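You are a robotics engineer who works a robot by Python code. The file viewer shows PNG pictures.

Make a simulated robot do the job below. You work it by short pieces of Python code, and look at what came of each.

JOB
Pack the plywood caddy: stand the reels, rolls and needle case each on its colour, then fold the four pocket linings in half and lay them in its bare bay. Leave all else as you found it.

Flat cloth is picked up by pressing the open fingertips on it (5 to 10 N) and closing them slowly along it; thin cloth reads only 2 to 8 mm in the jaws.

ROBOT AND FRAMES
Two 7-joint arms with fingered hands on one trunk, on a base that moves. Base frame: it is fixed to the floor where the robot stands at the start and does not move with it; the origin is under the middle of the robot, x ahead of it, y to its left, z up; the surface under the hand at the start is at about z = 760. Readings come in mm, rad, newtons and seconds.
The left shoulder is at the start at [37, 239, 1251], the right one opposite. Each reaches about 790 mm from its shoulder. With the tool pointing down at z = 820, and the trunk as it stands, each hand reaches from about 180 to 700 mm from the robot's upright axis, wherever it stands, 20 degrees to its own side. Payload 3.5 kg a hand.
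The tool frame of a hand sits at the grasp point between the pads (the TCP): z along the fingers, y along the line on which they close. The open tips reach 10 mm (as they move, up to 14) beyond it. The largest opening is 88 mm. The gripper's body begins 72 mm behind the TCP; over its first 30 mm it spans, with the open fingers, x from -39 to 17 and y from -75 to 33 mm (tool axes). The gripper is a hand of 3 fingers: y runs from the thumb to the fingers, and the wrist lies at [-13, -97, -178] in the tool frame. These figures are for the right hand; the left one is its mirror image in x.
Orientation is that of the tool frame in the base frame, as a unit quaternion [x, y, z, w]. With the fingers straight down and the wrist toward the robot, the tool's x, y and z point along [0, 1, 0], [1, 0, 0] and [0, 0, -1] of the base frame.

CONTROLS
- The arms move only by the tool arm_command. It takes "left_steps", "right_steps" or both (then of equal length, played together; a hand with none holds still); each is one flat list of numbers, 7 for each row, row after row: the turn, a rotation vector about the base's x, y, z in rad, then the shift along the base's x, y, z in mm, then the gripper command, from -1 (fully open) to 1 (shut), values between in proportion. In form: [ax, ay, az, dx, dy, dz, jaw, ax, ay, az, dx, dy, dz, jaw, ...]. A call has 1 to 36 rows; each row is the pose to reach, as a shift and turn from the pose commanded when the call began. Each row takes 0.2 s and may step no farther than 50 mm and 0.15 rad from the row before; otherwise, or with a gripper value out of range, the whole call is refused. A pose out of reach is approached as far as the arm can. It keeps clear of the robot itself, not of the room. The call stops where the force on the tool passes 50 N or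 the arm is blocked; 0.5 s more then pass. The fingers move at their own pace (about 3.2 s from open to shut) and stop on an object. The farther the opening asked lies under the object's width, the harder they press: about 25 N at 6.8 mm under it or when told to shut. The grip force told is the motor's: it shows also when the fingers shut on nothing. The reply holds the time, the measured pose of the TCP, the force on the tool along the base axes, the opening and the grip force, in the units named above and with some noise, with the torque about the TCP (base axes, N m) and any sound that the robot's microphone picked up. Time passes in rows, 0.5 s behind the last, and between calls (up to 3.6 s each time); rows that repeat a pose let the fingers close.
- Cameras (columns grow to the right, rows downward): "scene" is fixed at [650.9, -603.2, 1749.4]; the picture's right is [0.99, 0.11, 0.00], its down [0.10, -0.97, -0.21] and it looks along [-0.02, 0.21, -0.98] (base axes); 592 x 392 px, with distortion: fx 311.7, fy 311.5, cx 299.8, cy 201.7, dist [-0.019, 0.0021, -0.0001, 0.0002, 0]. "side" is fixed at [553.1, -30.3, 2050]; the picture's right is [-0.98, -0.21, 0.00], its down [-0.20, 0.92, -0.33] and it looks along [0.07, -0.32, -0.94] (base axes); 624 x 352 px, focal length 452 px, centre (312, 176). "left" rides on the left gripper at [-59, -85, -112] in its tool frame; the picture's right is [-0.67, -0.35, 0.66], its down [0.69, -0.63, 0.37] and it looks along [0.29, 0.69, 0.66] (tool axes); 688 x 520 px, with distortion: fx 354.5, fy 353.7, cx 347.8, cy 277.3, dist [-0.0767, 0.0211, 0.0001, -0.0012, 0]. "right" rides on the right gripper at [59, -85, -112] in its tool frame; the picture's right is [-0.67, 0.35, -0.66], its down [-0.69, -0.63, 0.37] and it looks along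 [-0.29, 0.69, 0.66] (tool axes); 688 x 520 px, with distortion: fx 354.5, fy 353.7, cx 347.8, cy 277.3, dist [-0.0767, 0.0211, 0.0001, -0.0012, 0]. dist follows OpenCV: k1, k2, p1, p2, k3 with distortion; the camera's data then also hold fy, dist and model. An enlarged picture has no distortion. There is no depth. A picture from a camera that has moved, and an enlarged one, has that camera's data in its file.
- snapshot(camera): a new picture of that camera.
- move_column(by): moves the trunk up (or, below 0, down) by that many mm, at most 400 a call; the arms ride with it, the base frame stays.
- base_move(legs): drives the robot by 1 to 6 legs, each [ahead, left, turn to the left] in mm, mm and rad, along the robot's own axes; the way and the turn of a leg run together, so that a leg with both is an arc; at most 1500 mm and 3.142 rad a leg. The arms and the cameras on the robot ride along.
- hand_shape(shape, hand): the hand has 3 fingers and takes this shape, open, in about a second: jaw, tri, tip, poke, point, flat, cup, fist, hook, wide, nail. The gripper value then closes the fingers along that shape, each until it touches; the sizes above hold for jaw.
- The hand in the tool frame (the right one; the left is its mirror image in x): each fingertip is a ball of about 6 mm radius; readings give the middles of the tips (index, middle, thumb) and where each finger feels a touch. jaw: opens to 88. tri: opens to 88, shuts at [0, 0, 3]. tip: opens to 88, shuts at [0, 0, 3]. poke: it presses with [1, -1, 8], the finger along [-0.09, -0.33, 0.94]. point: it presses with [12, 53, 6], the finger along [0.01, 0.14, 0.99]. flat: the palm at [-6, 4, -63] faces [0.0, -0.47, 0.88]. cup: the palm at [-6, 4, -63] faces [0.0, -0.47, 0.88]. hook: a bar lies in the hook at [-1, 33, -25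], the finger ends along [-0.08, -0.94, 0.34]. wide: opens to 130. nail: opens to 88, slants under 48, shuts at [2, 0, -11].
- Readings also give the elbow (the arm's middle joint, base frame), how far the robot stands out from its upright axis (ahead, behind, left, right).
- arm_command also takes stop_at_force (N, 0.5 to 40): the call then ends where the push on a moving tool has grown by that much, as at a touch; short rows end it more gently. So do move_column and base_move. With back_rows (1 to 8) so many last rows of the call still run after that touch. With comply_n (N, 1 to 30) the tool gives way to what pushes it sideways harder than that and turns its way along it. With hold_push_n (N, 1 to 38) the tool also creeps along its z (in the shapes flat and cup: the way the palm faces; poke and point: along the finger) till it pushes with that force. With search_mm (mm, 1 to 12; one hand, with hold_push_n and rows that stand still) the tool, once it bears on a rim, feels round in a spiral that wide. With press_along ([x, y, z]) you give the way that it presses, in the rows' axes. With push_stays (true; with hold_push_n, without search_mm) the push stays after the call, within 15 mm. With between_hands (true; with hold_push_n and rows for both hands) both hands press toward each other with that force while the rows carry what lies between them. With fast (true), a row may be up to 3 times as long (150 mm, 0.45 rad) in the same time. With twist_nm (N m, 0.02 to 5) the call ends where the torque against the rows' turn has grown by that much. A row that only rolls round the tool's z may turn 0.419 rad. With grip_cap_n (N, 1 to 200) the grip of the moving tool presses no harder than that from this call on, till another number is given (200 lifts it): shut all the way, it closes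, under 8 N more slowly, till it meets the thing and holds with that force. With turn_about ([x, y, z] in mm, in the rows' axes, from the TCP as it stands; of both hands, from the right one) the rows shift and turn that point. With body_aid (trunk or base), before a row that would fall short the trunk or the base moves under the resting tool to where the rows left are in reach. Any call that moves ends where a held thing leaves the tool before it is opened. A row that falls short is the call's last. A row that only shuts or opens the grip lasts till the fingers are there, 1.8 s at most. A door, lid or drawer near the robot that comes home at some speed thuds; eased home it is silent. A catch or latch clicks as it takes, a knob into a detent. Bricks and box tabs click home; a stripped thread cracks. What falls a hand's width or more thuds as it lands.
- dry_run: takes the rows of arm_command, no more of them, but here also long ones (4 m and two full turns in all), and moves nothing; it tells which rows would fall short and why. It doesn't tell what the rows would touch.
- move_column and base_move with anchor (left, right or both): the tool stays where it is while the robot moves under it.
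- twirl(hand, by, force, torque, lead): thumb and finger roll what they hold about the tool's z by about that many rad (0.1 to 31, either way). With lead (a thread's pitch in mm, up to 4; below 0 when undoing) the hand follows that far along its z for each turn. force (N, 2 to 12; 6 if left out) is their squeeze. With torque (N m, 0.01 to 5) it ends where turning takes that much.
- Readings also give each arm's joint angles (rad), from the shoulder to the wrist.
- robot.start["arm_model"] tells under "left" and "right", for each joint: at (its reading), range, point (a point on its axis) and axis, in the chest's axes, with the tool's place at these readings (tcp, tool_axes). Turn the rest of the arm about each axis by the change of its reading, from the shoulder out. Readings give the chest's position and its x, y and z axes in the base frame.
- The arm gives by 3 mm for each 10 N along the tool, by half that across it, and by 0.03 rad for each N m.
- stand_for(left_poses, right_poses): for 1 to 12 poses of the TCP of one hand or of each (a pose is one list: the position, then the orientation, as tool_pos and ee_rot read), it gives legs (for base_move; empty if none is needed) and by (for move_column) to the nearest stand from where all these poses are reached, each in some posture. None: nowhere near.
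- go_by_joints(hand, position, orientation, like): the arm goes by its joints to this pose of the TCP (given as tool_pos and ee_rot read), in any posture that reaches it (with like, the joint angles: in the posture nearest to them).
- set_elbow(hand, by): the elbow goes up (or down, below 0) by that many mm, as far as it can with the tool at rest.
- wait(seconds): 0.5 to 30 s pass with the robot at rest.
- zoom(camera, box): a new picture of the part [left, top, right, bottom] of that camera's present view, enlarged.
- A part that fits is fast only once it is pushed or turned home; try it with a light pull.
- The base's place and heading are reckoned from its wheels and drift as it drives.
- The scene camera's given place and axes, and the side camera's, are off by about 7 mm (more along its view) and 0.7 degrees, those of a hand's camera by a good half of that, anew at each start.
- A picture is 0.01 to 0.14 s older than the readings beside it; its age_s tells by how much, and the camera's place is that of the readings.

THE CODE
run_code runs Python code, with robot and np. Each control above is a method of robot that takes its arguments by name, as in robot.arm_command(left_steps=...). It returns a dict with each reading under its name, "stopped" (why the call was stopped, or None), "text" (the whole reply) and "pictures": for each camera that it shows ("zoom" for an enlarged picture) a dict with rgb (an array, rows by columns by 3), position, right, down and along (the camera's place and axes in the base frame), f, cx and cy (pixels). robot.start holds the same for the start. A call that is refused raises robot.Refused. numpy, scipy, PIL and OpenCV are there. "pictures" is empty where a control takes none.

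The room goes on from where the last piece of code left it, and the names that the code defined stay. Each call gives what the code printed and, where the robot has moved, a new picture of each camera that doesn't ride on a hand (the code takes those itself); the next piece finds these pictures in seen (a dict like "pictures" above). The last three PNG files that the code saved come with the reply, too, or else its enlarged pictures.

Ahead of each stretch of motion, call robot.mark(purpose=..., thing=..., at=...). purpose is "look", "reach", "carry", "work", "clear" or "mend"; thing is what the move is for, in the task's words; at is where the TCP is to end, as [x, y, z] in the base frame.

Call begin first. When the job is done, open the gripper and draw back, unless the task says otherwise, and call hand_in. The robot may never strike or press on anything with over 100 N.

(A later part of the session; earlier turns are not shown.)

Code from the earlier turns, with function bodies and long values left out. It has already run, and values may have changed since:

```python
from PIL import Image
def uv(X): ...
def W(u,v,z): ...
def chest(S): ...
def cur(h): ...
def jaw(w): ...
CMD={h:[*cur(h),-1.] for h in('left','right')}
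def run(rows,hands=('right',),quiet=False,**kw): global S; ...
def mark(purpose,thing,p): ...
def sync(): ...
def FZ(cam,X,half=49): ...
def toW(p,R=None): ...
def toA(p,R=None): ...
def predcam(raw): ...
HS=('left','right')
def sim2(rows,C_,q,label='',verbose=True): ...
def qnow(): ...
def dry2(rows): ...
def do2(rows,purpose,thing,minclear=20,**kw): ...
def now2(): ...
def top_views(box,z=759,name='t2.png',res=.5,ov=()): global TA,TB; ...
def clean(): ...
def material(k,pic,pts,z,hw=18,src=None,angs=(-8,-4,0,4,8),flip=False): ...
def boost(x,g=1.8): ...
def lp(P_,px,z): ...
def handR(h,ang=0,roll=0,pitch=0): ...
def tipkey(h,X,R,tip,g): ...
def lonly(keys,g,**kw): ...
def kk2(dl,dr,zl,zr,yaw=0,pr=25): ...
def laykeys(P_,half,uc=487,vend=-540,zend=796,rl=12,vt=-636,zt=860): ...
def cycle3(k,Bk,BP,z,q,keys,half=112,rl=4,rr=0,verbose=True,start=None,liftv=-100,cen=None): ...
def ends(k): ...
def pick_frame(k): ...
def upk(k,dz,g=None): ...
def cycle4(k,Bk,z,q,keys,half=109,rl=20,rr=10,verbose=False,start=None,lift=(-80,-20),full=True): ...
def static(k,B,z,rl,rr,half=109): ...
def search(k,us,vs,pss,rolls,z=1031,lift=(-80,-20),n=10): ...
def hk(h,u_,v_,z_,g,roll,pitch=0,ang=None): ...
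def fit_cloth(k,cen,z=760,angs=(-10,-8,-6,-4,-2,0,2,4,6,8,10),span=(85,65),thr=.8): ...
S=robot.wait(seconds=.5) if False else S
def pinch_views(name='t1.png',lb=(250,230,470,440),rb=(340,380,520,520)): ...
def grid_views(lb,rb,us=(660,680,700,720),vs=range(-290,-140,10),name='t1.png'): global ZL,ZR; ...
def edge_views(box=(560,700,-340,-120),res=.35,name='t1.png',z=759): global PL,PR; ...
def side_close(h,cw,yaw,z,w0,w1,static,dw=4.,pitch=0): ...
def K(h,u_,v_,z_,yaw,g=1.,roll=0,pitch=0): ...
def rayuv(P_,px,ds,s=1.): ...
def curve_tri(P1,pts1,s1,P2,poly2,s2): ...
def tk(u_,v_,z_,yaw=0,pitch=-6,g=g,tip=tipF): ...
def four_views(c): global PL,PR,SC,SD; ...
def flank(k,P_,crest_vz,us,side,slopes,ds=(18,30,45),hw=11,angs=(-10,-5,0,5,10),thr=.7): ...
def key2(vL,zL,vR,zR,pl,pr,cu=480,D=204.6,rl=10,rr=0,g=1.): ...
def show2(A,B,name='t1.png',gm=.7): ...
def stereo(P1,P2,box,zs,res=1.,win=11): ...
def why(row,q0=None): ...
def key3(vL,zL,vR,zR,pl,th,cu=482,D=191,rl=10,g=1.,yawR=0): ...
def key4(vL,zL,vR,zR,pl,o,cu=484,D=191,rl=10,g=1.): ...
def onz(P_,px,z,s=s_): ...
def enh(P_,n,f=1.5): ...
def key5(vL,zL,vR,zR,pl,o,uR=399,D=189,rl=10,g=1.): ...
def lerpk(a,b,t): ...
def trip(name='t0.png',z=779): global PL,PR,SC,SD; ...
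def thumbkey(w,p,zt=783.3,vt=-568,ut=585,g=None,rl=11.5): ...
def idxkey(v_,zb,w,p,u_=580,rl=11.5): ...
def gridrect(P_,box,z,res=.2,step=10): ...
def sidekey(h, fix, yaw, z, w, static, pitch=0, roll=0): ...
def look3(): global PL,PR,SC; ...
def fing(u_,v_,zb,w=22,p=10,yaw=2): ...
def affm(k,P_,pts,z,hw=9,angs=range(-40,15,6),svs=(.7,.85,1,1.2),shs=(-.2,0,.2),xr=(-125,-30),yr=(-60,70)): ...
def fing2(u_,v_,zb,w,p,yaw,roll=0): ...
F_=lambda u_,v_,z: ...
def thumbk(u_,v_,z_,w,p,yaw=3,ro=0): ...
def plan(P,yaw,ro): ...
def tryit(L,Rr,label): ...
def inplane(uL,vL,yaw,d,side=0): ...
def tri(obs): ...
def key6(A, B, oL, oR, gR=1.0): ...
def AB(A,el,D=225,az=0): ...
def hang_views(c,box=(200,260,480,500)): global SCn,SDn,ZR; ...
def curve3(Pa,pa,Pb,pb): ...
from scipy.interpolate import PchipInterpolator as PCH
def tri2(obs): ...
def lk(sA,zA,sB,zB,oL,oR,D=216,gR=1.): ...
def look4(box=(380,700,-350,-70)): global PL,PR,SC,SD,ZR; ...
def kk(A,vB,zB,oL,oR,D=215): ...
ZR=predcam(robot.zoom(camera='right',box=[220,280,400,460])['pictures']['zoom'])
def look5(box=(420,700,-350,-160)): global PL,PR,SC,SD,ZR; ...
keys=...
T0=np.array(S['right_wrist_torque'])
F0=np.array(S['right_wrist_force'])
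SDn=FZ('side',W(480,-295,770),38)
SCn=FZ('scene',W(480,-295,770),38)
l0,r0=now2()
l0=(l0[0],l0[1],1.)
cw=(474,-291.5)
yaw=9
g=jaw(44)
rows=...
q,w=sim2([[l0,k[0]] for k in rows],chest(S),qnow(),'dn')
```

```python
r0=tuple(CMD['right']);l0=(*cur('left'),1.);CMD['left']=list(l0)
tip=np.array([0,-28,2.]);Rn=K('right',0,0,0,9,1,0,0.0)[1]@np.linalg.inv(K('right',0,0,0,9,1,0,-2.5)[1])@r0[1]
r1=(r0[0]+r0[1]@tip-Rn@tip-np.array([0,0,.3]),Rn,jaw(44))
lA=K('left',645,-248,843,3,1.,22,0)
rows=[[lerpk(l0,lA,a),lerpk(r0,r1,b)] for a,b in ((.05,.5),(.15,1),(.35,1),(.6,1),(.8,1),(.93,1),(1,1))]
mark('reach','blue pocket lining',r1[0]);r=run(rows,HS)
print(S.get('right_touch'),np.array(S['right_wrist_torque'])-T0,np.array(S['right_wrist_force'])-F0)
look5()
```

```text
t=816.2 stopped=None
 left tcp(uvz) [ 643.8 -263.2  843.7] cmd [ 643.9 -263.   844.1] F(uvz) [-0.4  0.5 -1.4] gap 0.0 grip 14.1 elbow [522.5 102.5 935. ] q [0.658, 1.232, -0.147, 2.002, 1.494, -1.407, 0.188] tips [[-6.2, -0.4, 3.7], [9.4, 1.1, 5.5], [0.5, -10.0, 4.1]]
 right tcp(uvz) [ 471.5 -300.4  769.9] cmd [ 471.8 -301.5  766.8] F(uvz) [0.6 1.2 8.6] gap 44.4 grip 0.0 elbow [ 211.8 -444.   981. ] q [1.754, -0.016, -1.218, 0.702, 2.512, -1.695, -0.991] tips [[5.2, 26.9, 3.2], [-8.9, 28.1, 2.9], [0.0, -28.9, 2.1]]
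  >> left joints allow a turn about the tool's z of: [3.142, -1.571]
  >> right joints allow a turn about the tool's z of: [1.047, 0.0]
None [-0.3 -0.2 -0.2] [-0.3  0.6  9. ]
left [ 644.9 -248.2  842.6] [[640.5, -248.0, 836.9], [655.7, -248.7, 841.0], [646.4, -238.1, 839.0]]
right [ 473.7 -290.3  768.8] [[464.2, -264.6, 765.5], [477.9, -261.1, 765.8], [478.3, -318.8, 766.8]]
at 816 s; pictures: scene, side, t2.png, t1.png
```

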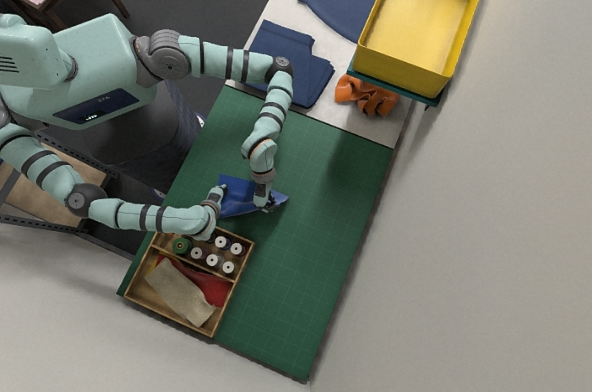

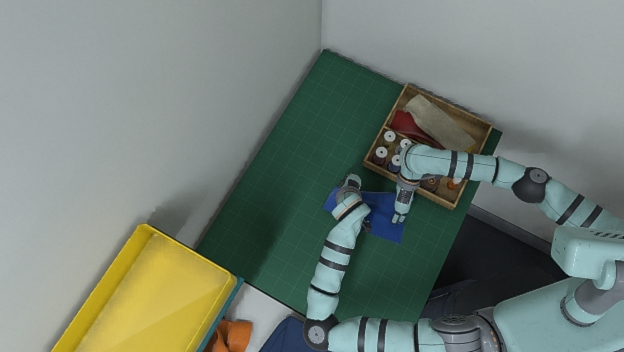

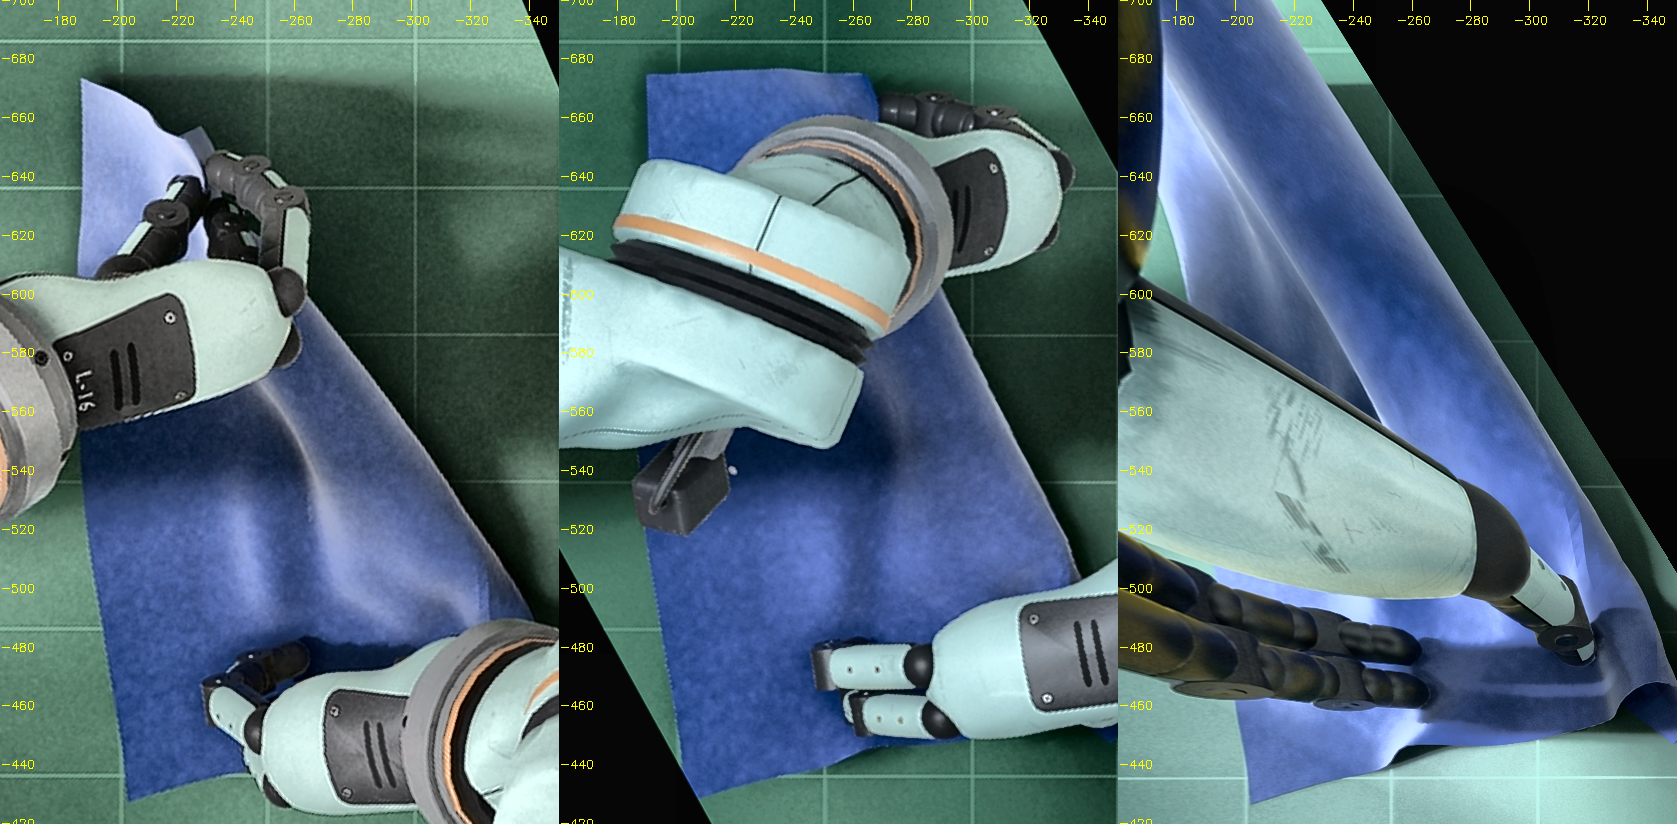

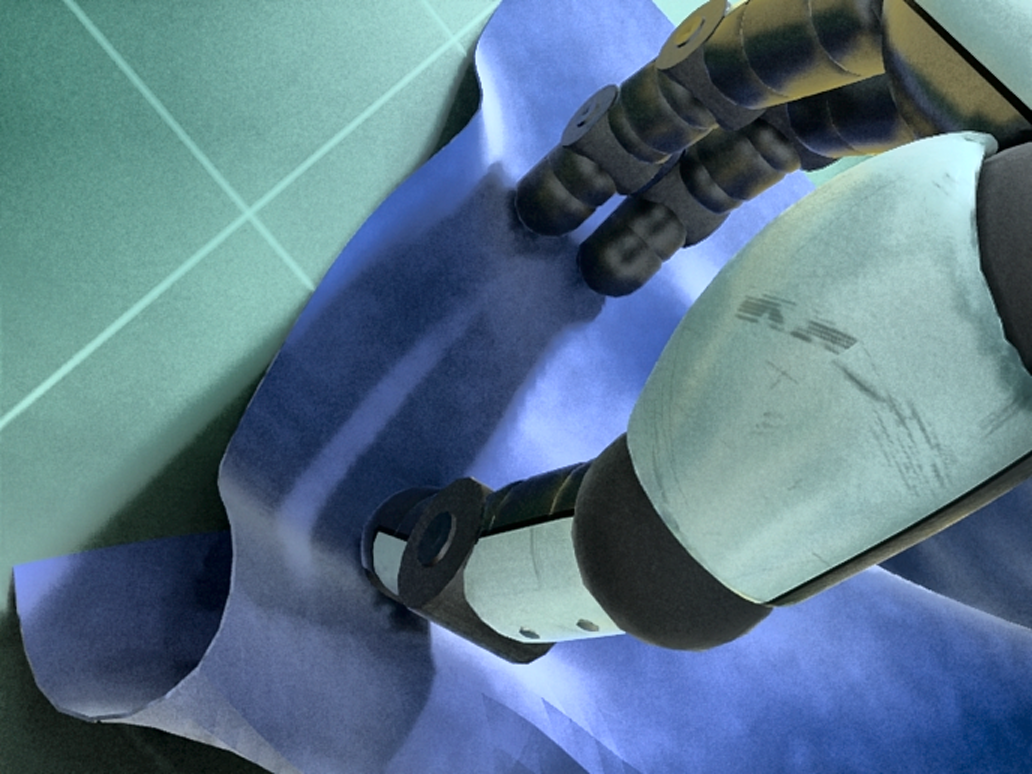

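```python
l0=tuple(CMD['left']);dv=toA(W(644.9+3.6,-248.2+.6,842.6+4.5),l0[1])[0]-toA(W(644.9,-248.2,842.6),l0[1])[0]
r=run([[(l0[0]+dv*t,l0[1],1.)] for t in (.4,.8,1)],('left',))
print(S['right_wrist_force'])
look5()
```

```text
t=817.2 stopped=None
 left tcp(uvz) [ 647.4 -263.1  848.4] cmd [ 647.6 -262.5  848.6] F(uvz) [-1.   0.5 -0.9] gap 0.0 grip 13.8 elbow [524.6 102.1 938. ] q [0.67, 1.239, -0.147, 1.99, 1.511, -1.41, 0.18] tips [[-6.2, -0.4, 3.7], [9.4, 1.1, 5.5], [0.5, -10.0, 4.1]]
  >> left joints allow a turn about the tool's z of: [3.316, -1.571]
[1.1, 1.2, 8.7]
left [ 648.4 -248.   847.3] [[644.0, -247.8, 841.6], [659.2, -248.5, 845.7], [649.9, -237.9, 843.7]]
right [ 473.6 -290.2  768.9] [[464.2, -264.5, 765.7], [477.9, -261.0, 766.1], [478.3, -318.7, 766.8]]
at 817 s; pictures: scene, side, t2.png, t1.png
```

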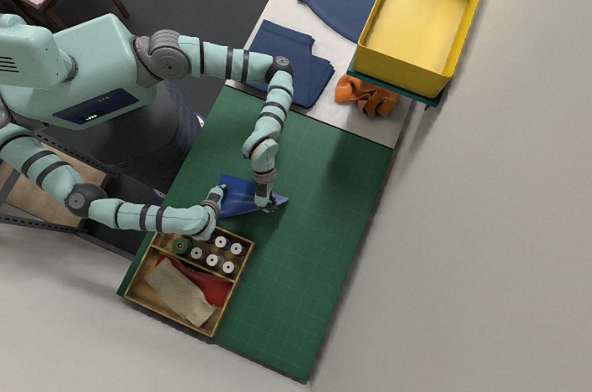

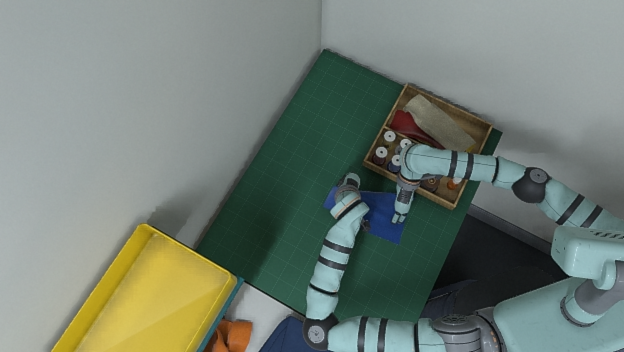

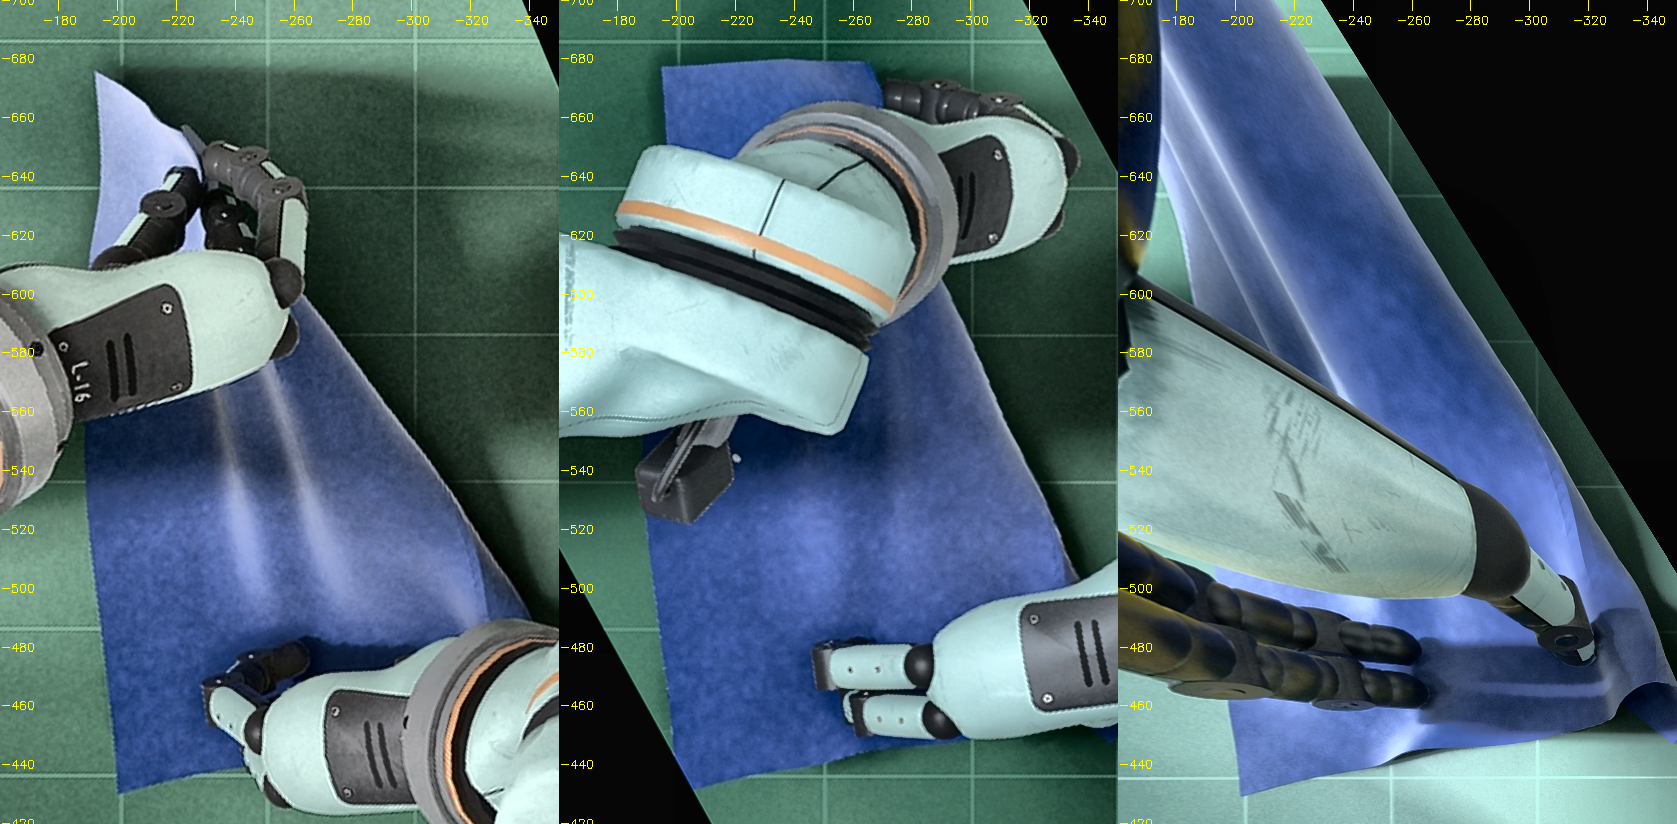

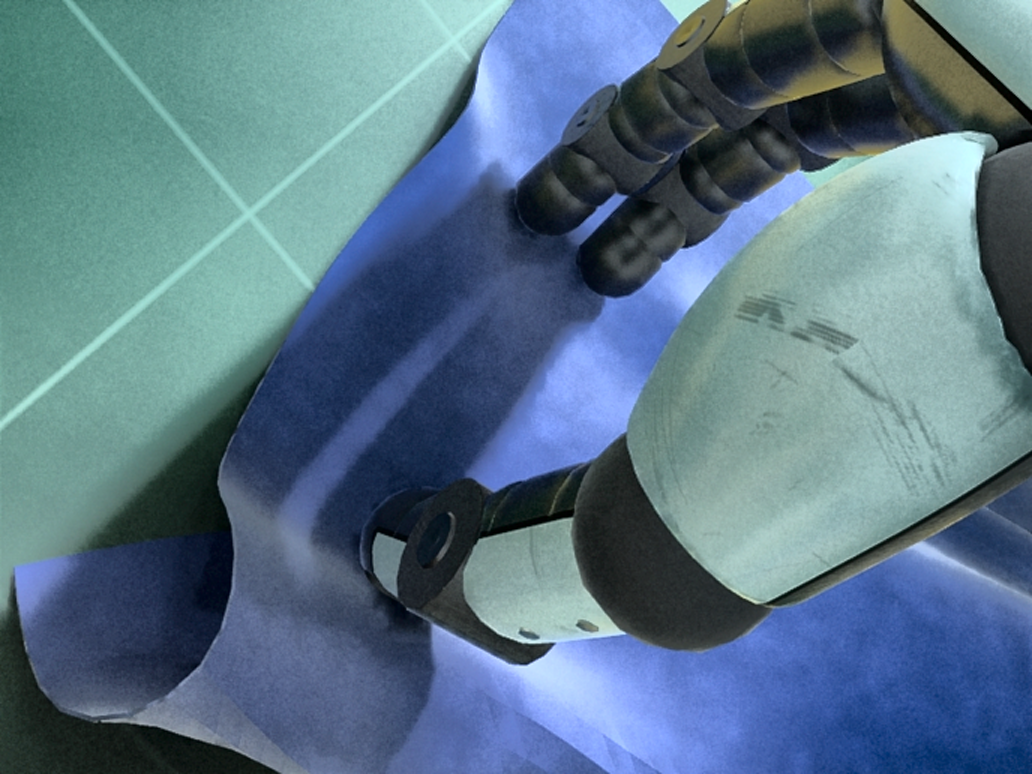

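```python
CMD['right']=[*cur('right'),jaw(44)];r0=tuple(CMD['right'])
rows=[[(r0[0],r0[1],jaw(20))]]*5
r=run(rows,('right',),hold_push_n=9)
look5()
```

```text
t=819.2 stopped=None
 right tcp(uvz) [ 470.9 -299.6  768.6] cmd [ 470.9 -299.6  768.6] F(uvz) [ 0.5  2.5 11.2] gap 14.3 grip 1.9 elbow [ 211.4 -443.1  979. ] q [1.749, -0.017, -1.215, 0.695, 2.512, -1.696, -0.997] tips [[4.4, 8.4, 1.3], [-10.2, 13.3, 2.2], [1.1, -8.0, 0.7]]
  >> left_mean force: [-0.45, 0.9, -0.71]
  >> right_mean force: [2.05, 1.59, 7.33]
  >> right joints allow a turn about the tool's z of: [1.047, 0.0]
left [ 648.3 -247.2  847.6] [[643.9, -247.0, 841.9], [659.1, -247.8, 846.0], [649.7, -237.1, 844.0]]
right [ 473.1 -289.5  767.5] [[467.4, -282.0, 766.2], [481.1, -274.8, 765.4], [473.3, -297.6, 766.8]]
at 819 s; pictures: scene, side, t2.png, t1.png
```

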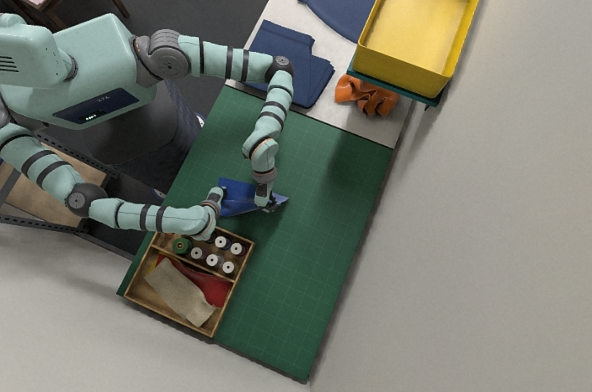

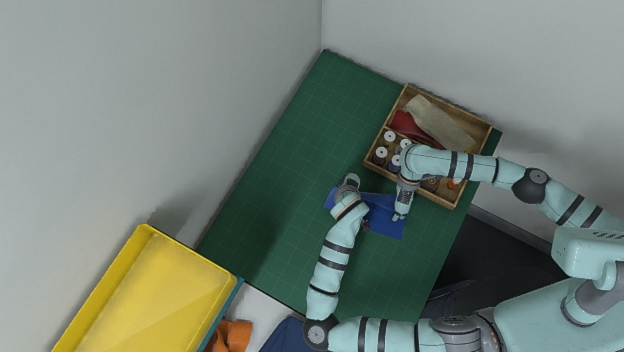

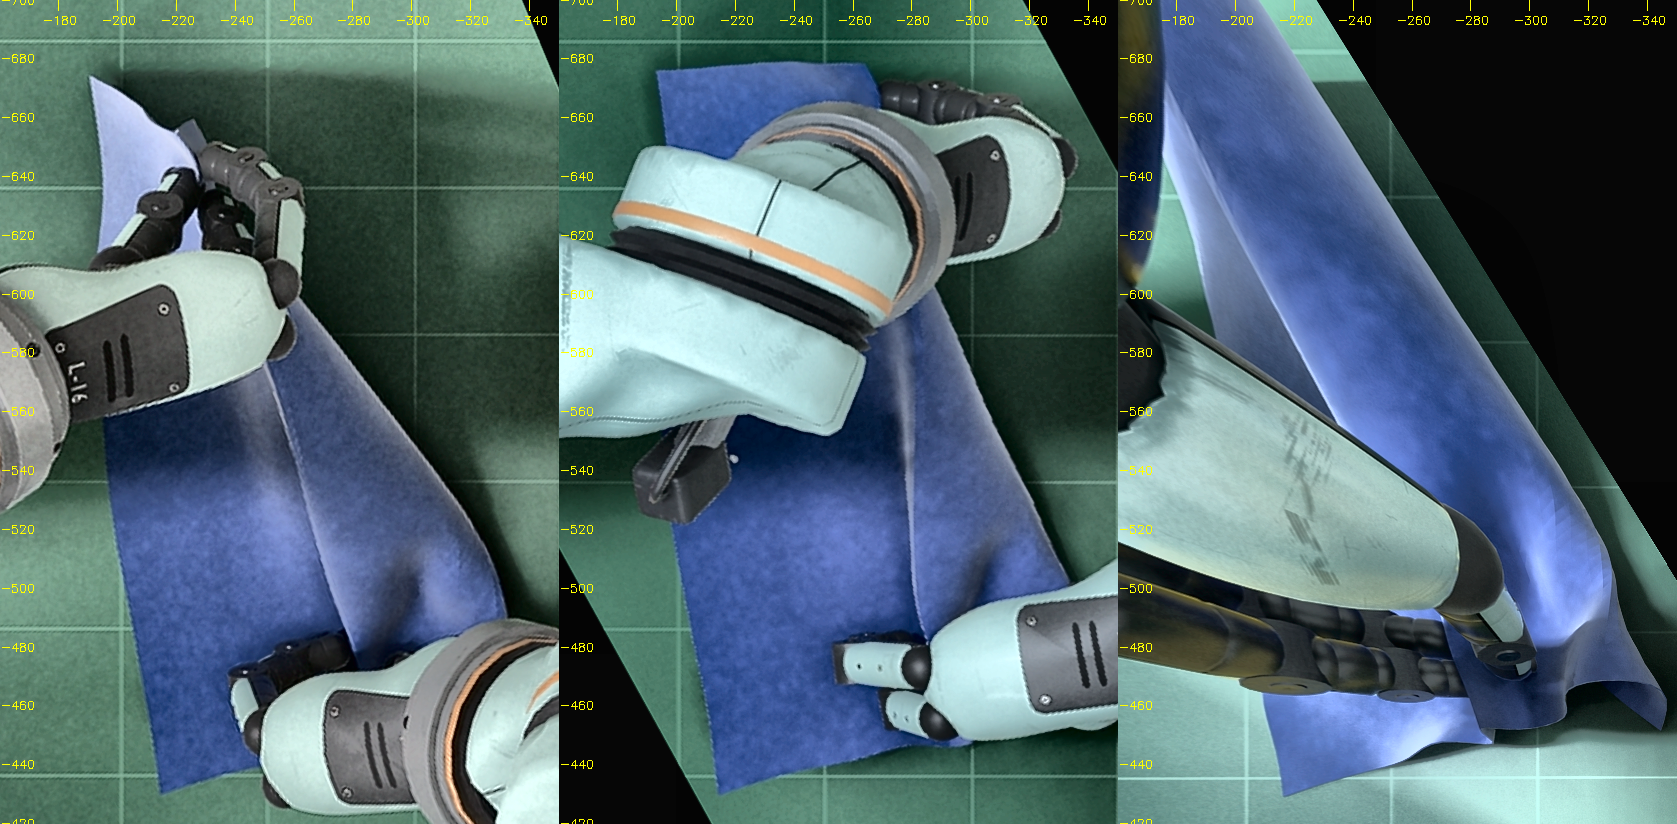

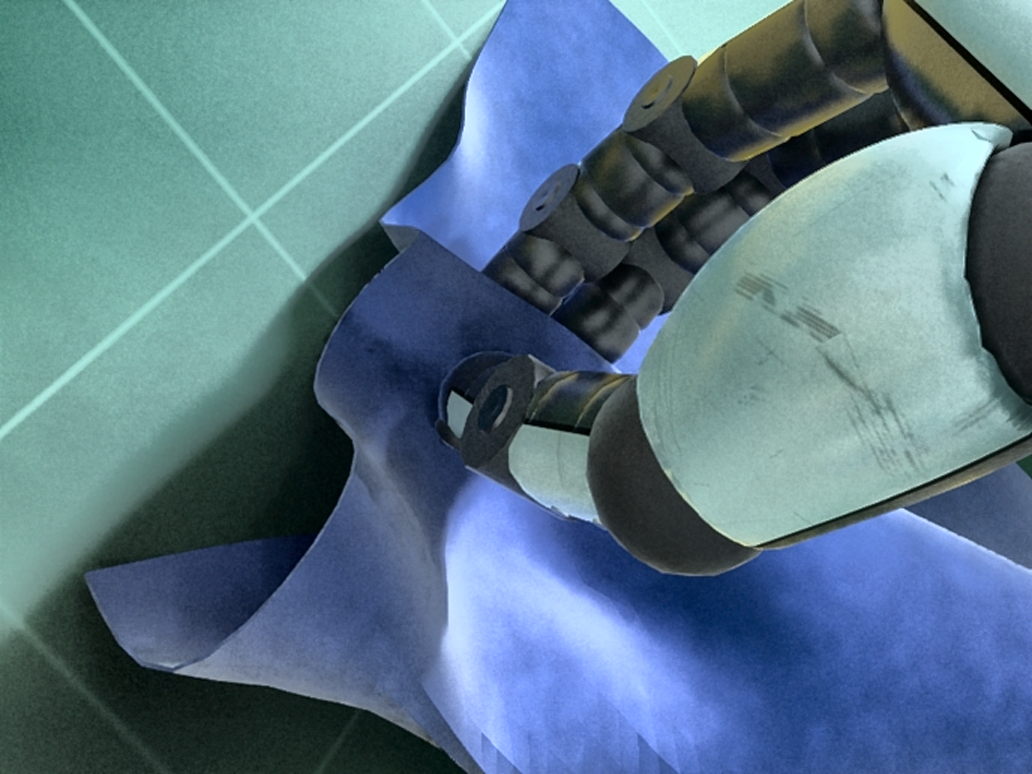

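```python
sync();l0,r0=now2();l0=(l0[0],l0[1],1.)
r=run([[(r0[0]+np.array([0,0,dz]),r0[1],1.)] for dz in (0,.5,1,1.5,1.5)],('right',),grip_cap_n=14)
look5()
```

```text
t=821.0 stopped=None
 right tcp(uvz) [ 471.5 -300.4  768.6] cmd [ 470.9 -299.6  770.1] F(uvz) [1.  3.  6.1] gap 8.4 grip 14.1 elbow [ 211.7 -444.   980. ] q [1.749, -0.017, -1.215, 0.696, 2.512, -1.698, -0.993] tips [[4.6, 6.6, 2.3], [-9.0, 8.1, 2.6], [0.6, -5.4, 0.0]]
  >> right joints allow a turn about the tool's z of: [2.269, 0.0]
left [ 648.6 -247.1  847.4] [[644.3, -246.9, 841.7], [659.4, -247.6, 845.8], [650.1, -237.0, 843.8]]
right [ 473.7 -290.3  767.5] [[468.1, -284.5, 765.2], [481.3, -280.9, 764.9], [473.9, -295.7, 767.5]]
at 822 s; pictures: scene, side, t2.png, t1.png
```

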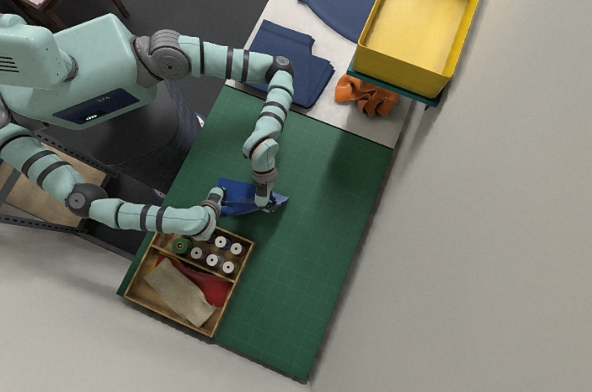

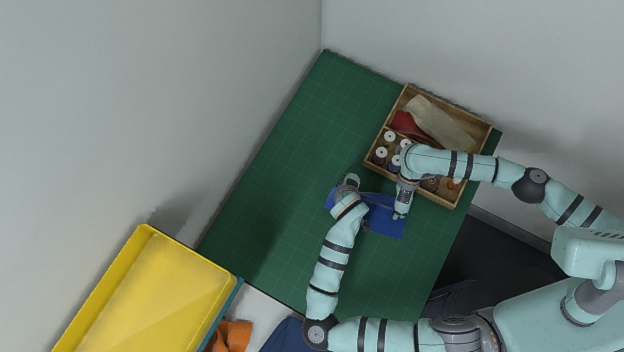

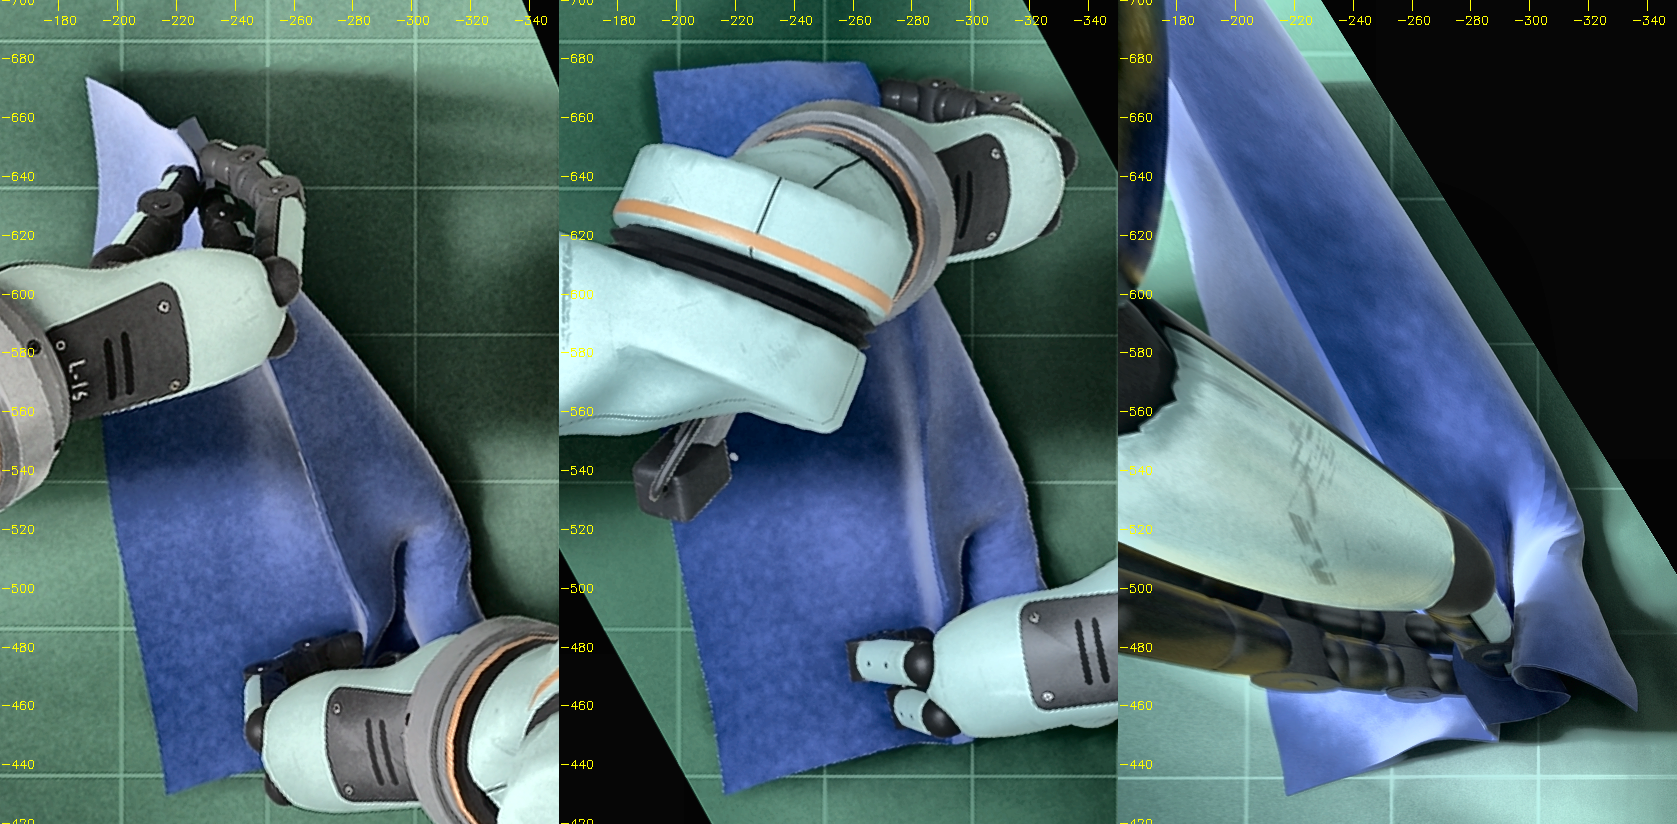

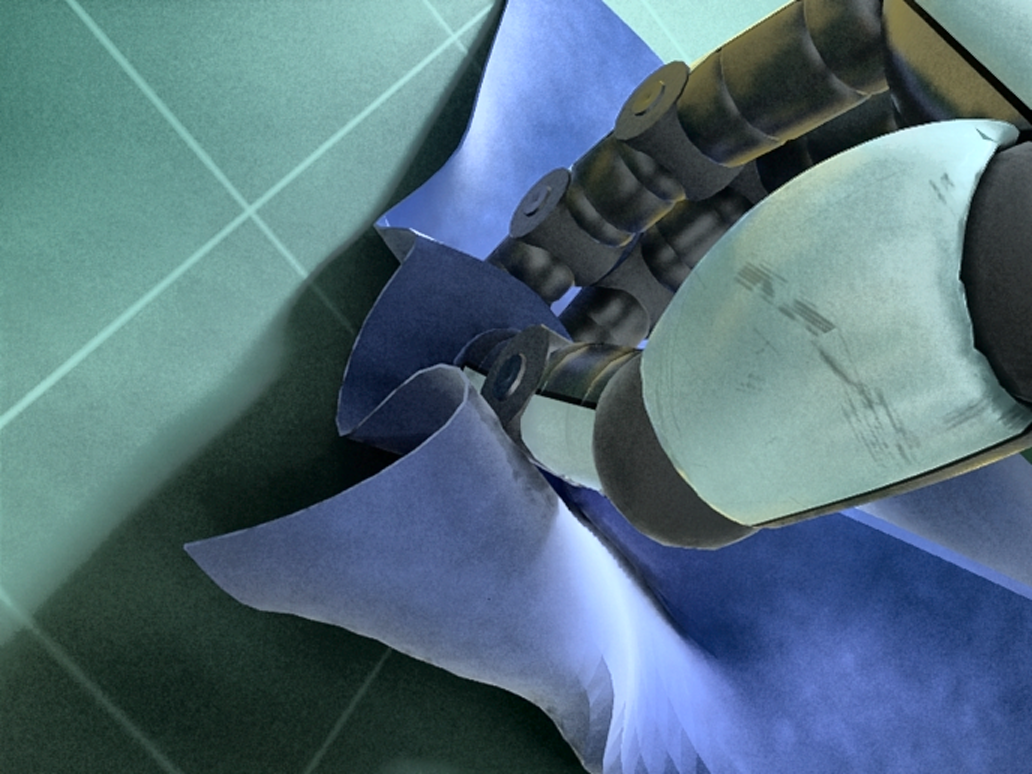

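```python
sync();l0,r0=now2();l0=(l0[0],l0[1],1.);r0=(r0[0],r0[1],1.)
A_=uv(toW(*cur('left'))[0]);B_=uv(toW(*cur('right'))[0]);d_=A_-B_;D0=np.linalg.norm(d_);el0=np.degrees(np.arcsin(d_[2]/D0));az0=np.degrees(np.arctan2(d_[1],d_[0]));print(D0,el0,az0)
def keyB(B,el,az,D,oL,oR):
    A=np.array(B)+D*np.array([np.cos(np.radians(el))*np.cos(np.radians(az)),np.cos(np.radians(el))*np.sin(np.radians(az)),np.sin(np.radians(el))]);return key6(A,B,oL,oR)
PP=np.array([np.r_[B_,el0,az0,D0,3,22,0,9,0,0],np.r_[B_+[-2,1,25],el0-6,az0-1,D0-.5,5,19,0,8,2,0],[462,-288,850,7,8,196.5,4,13,0,5,4,1],[440,-296,915,0,0,196.5,0,8,1,0,3,5]],float)
f=PCH([0,.2,.6,1],PP,axis=0);t=np.linspace(0,1,15)[1:];t=t*t*(3-2*t)*.75+t*.25
rows=[keyB(x[:3],x[3],x[4],x[5],x[6:9],x[9:12]) for x in f(t)]
r=do2(rows,'carry','blue pocket lining')
if r: four_views((540,-296,880))
```

```text
197.13901186726076 23.909787684034683 13.880886265086684
carry    n14 cl 36 self 84 mg 0.33 er 0.0 sg 0.63 v 0.06 L [1.04, 1.2, -0.29, 1.76, 1.9, -1.62, 0.25] [556.  40. 970.] R [1.96, 0.33, -1.2, 1.26, 2.53, -1.58, -0.55] [ 185. -517. 1070.]
t=825.2 stopped=None
 left tcp(uvz) [ 634.5 -311.8  916.4] cmd [ 634.1 -310.8  916.1] F(uvz) [ 0.5  0.2 -0.3] gap 0.0 grip 13.9 elbow [551.5  40.2 973. ] q [1.038, 1.208, -0.278, 1.761, 1.902, -1.621, 0.257] tips [[-6.2, -0.4, 3.7], [9.4, 1.1, 5.5], [0.5, -10.0, 4.1]]
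 right tcp(uvz) [ 436.7 -306.4  913.7] cmd [ 437.7 -305.1  916.1] F(uvz) [ 1.   0.5 -0.9] gap 4.5 grip 14.1 elbow [ 180.2 -517.1 1070. ] q [1.96, 0.318, -1.192, 1.265, 2.522, -1.587, -0.538] tips [[6.0, 4.5, 2.9], [-8.8, 6.0, 1.4], [0.6, -4.7, 1.2]]
  >> left joints allow a turn about the tool's z of: [1.222, -1.92]
  >> right joints allow a turn about the tool's z of: [2.269, -0.698]
at 826 s; pictures: scene, side, t0.png, t1.png, t2.png
```

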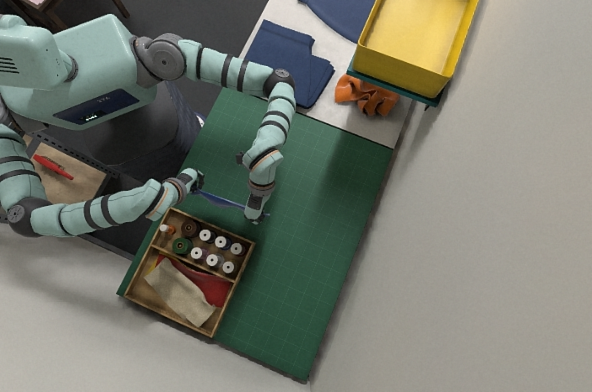

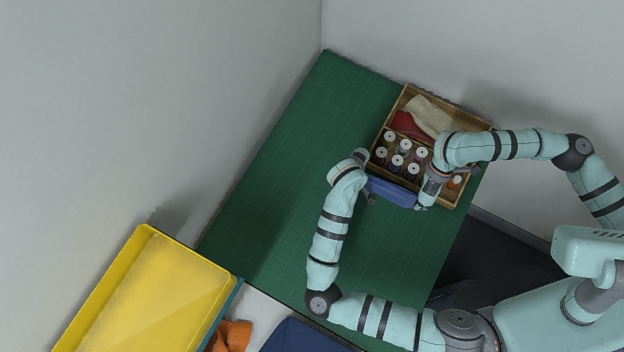

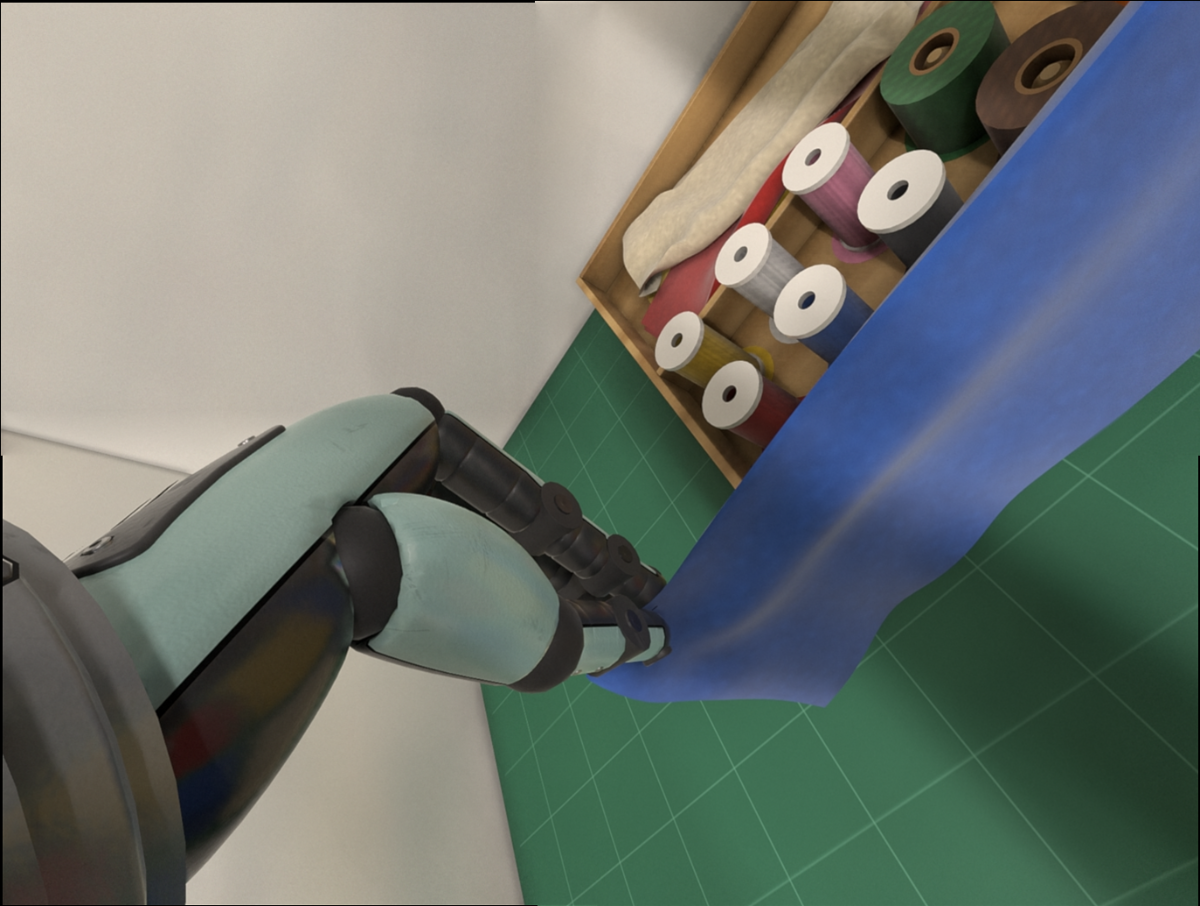

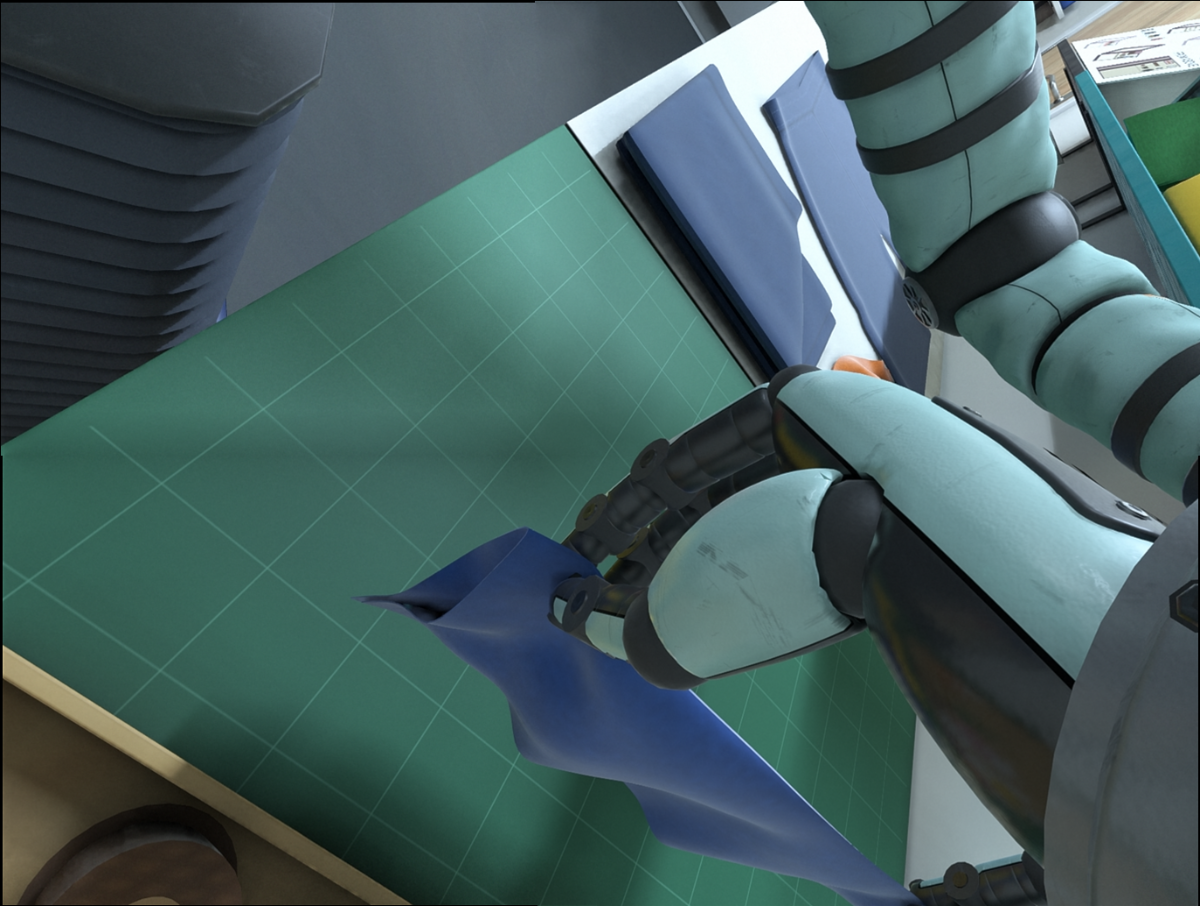

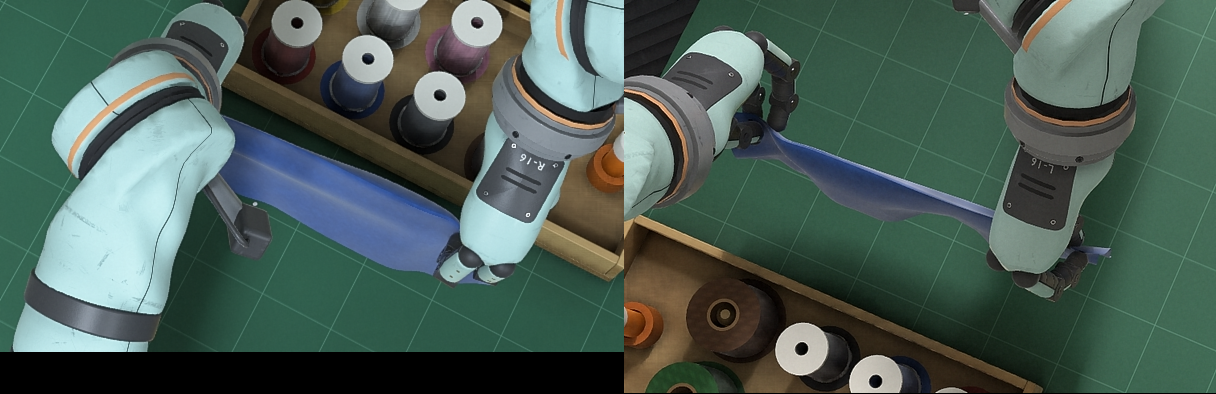

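```python
ZR=predcam(robot.zoom(camera='right',box=[180,270,420,510])['pictures']['zoom']);enh(ZR,'t0.png')
SCn=FZ('scene',W(540,-296,850),62);enh(SCn,'t1.png')
top_views((330,645,-680,-480),775,'t2.png',.33)
for h in HS:
    p,R=toW(*cur(h));print(h,uv(p))
```

```text
left [ 637.  -297.   915.3]
right [ 439.1 -297.3  912.6]
at 826 s; pictures: t0.png, t1.png, t2.png
```

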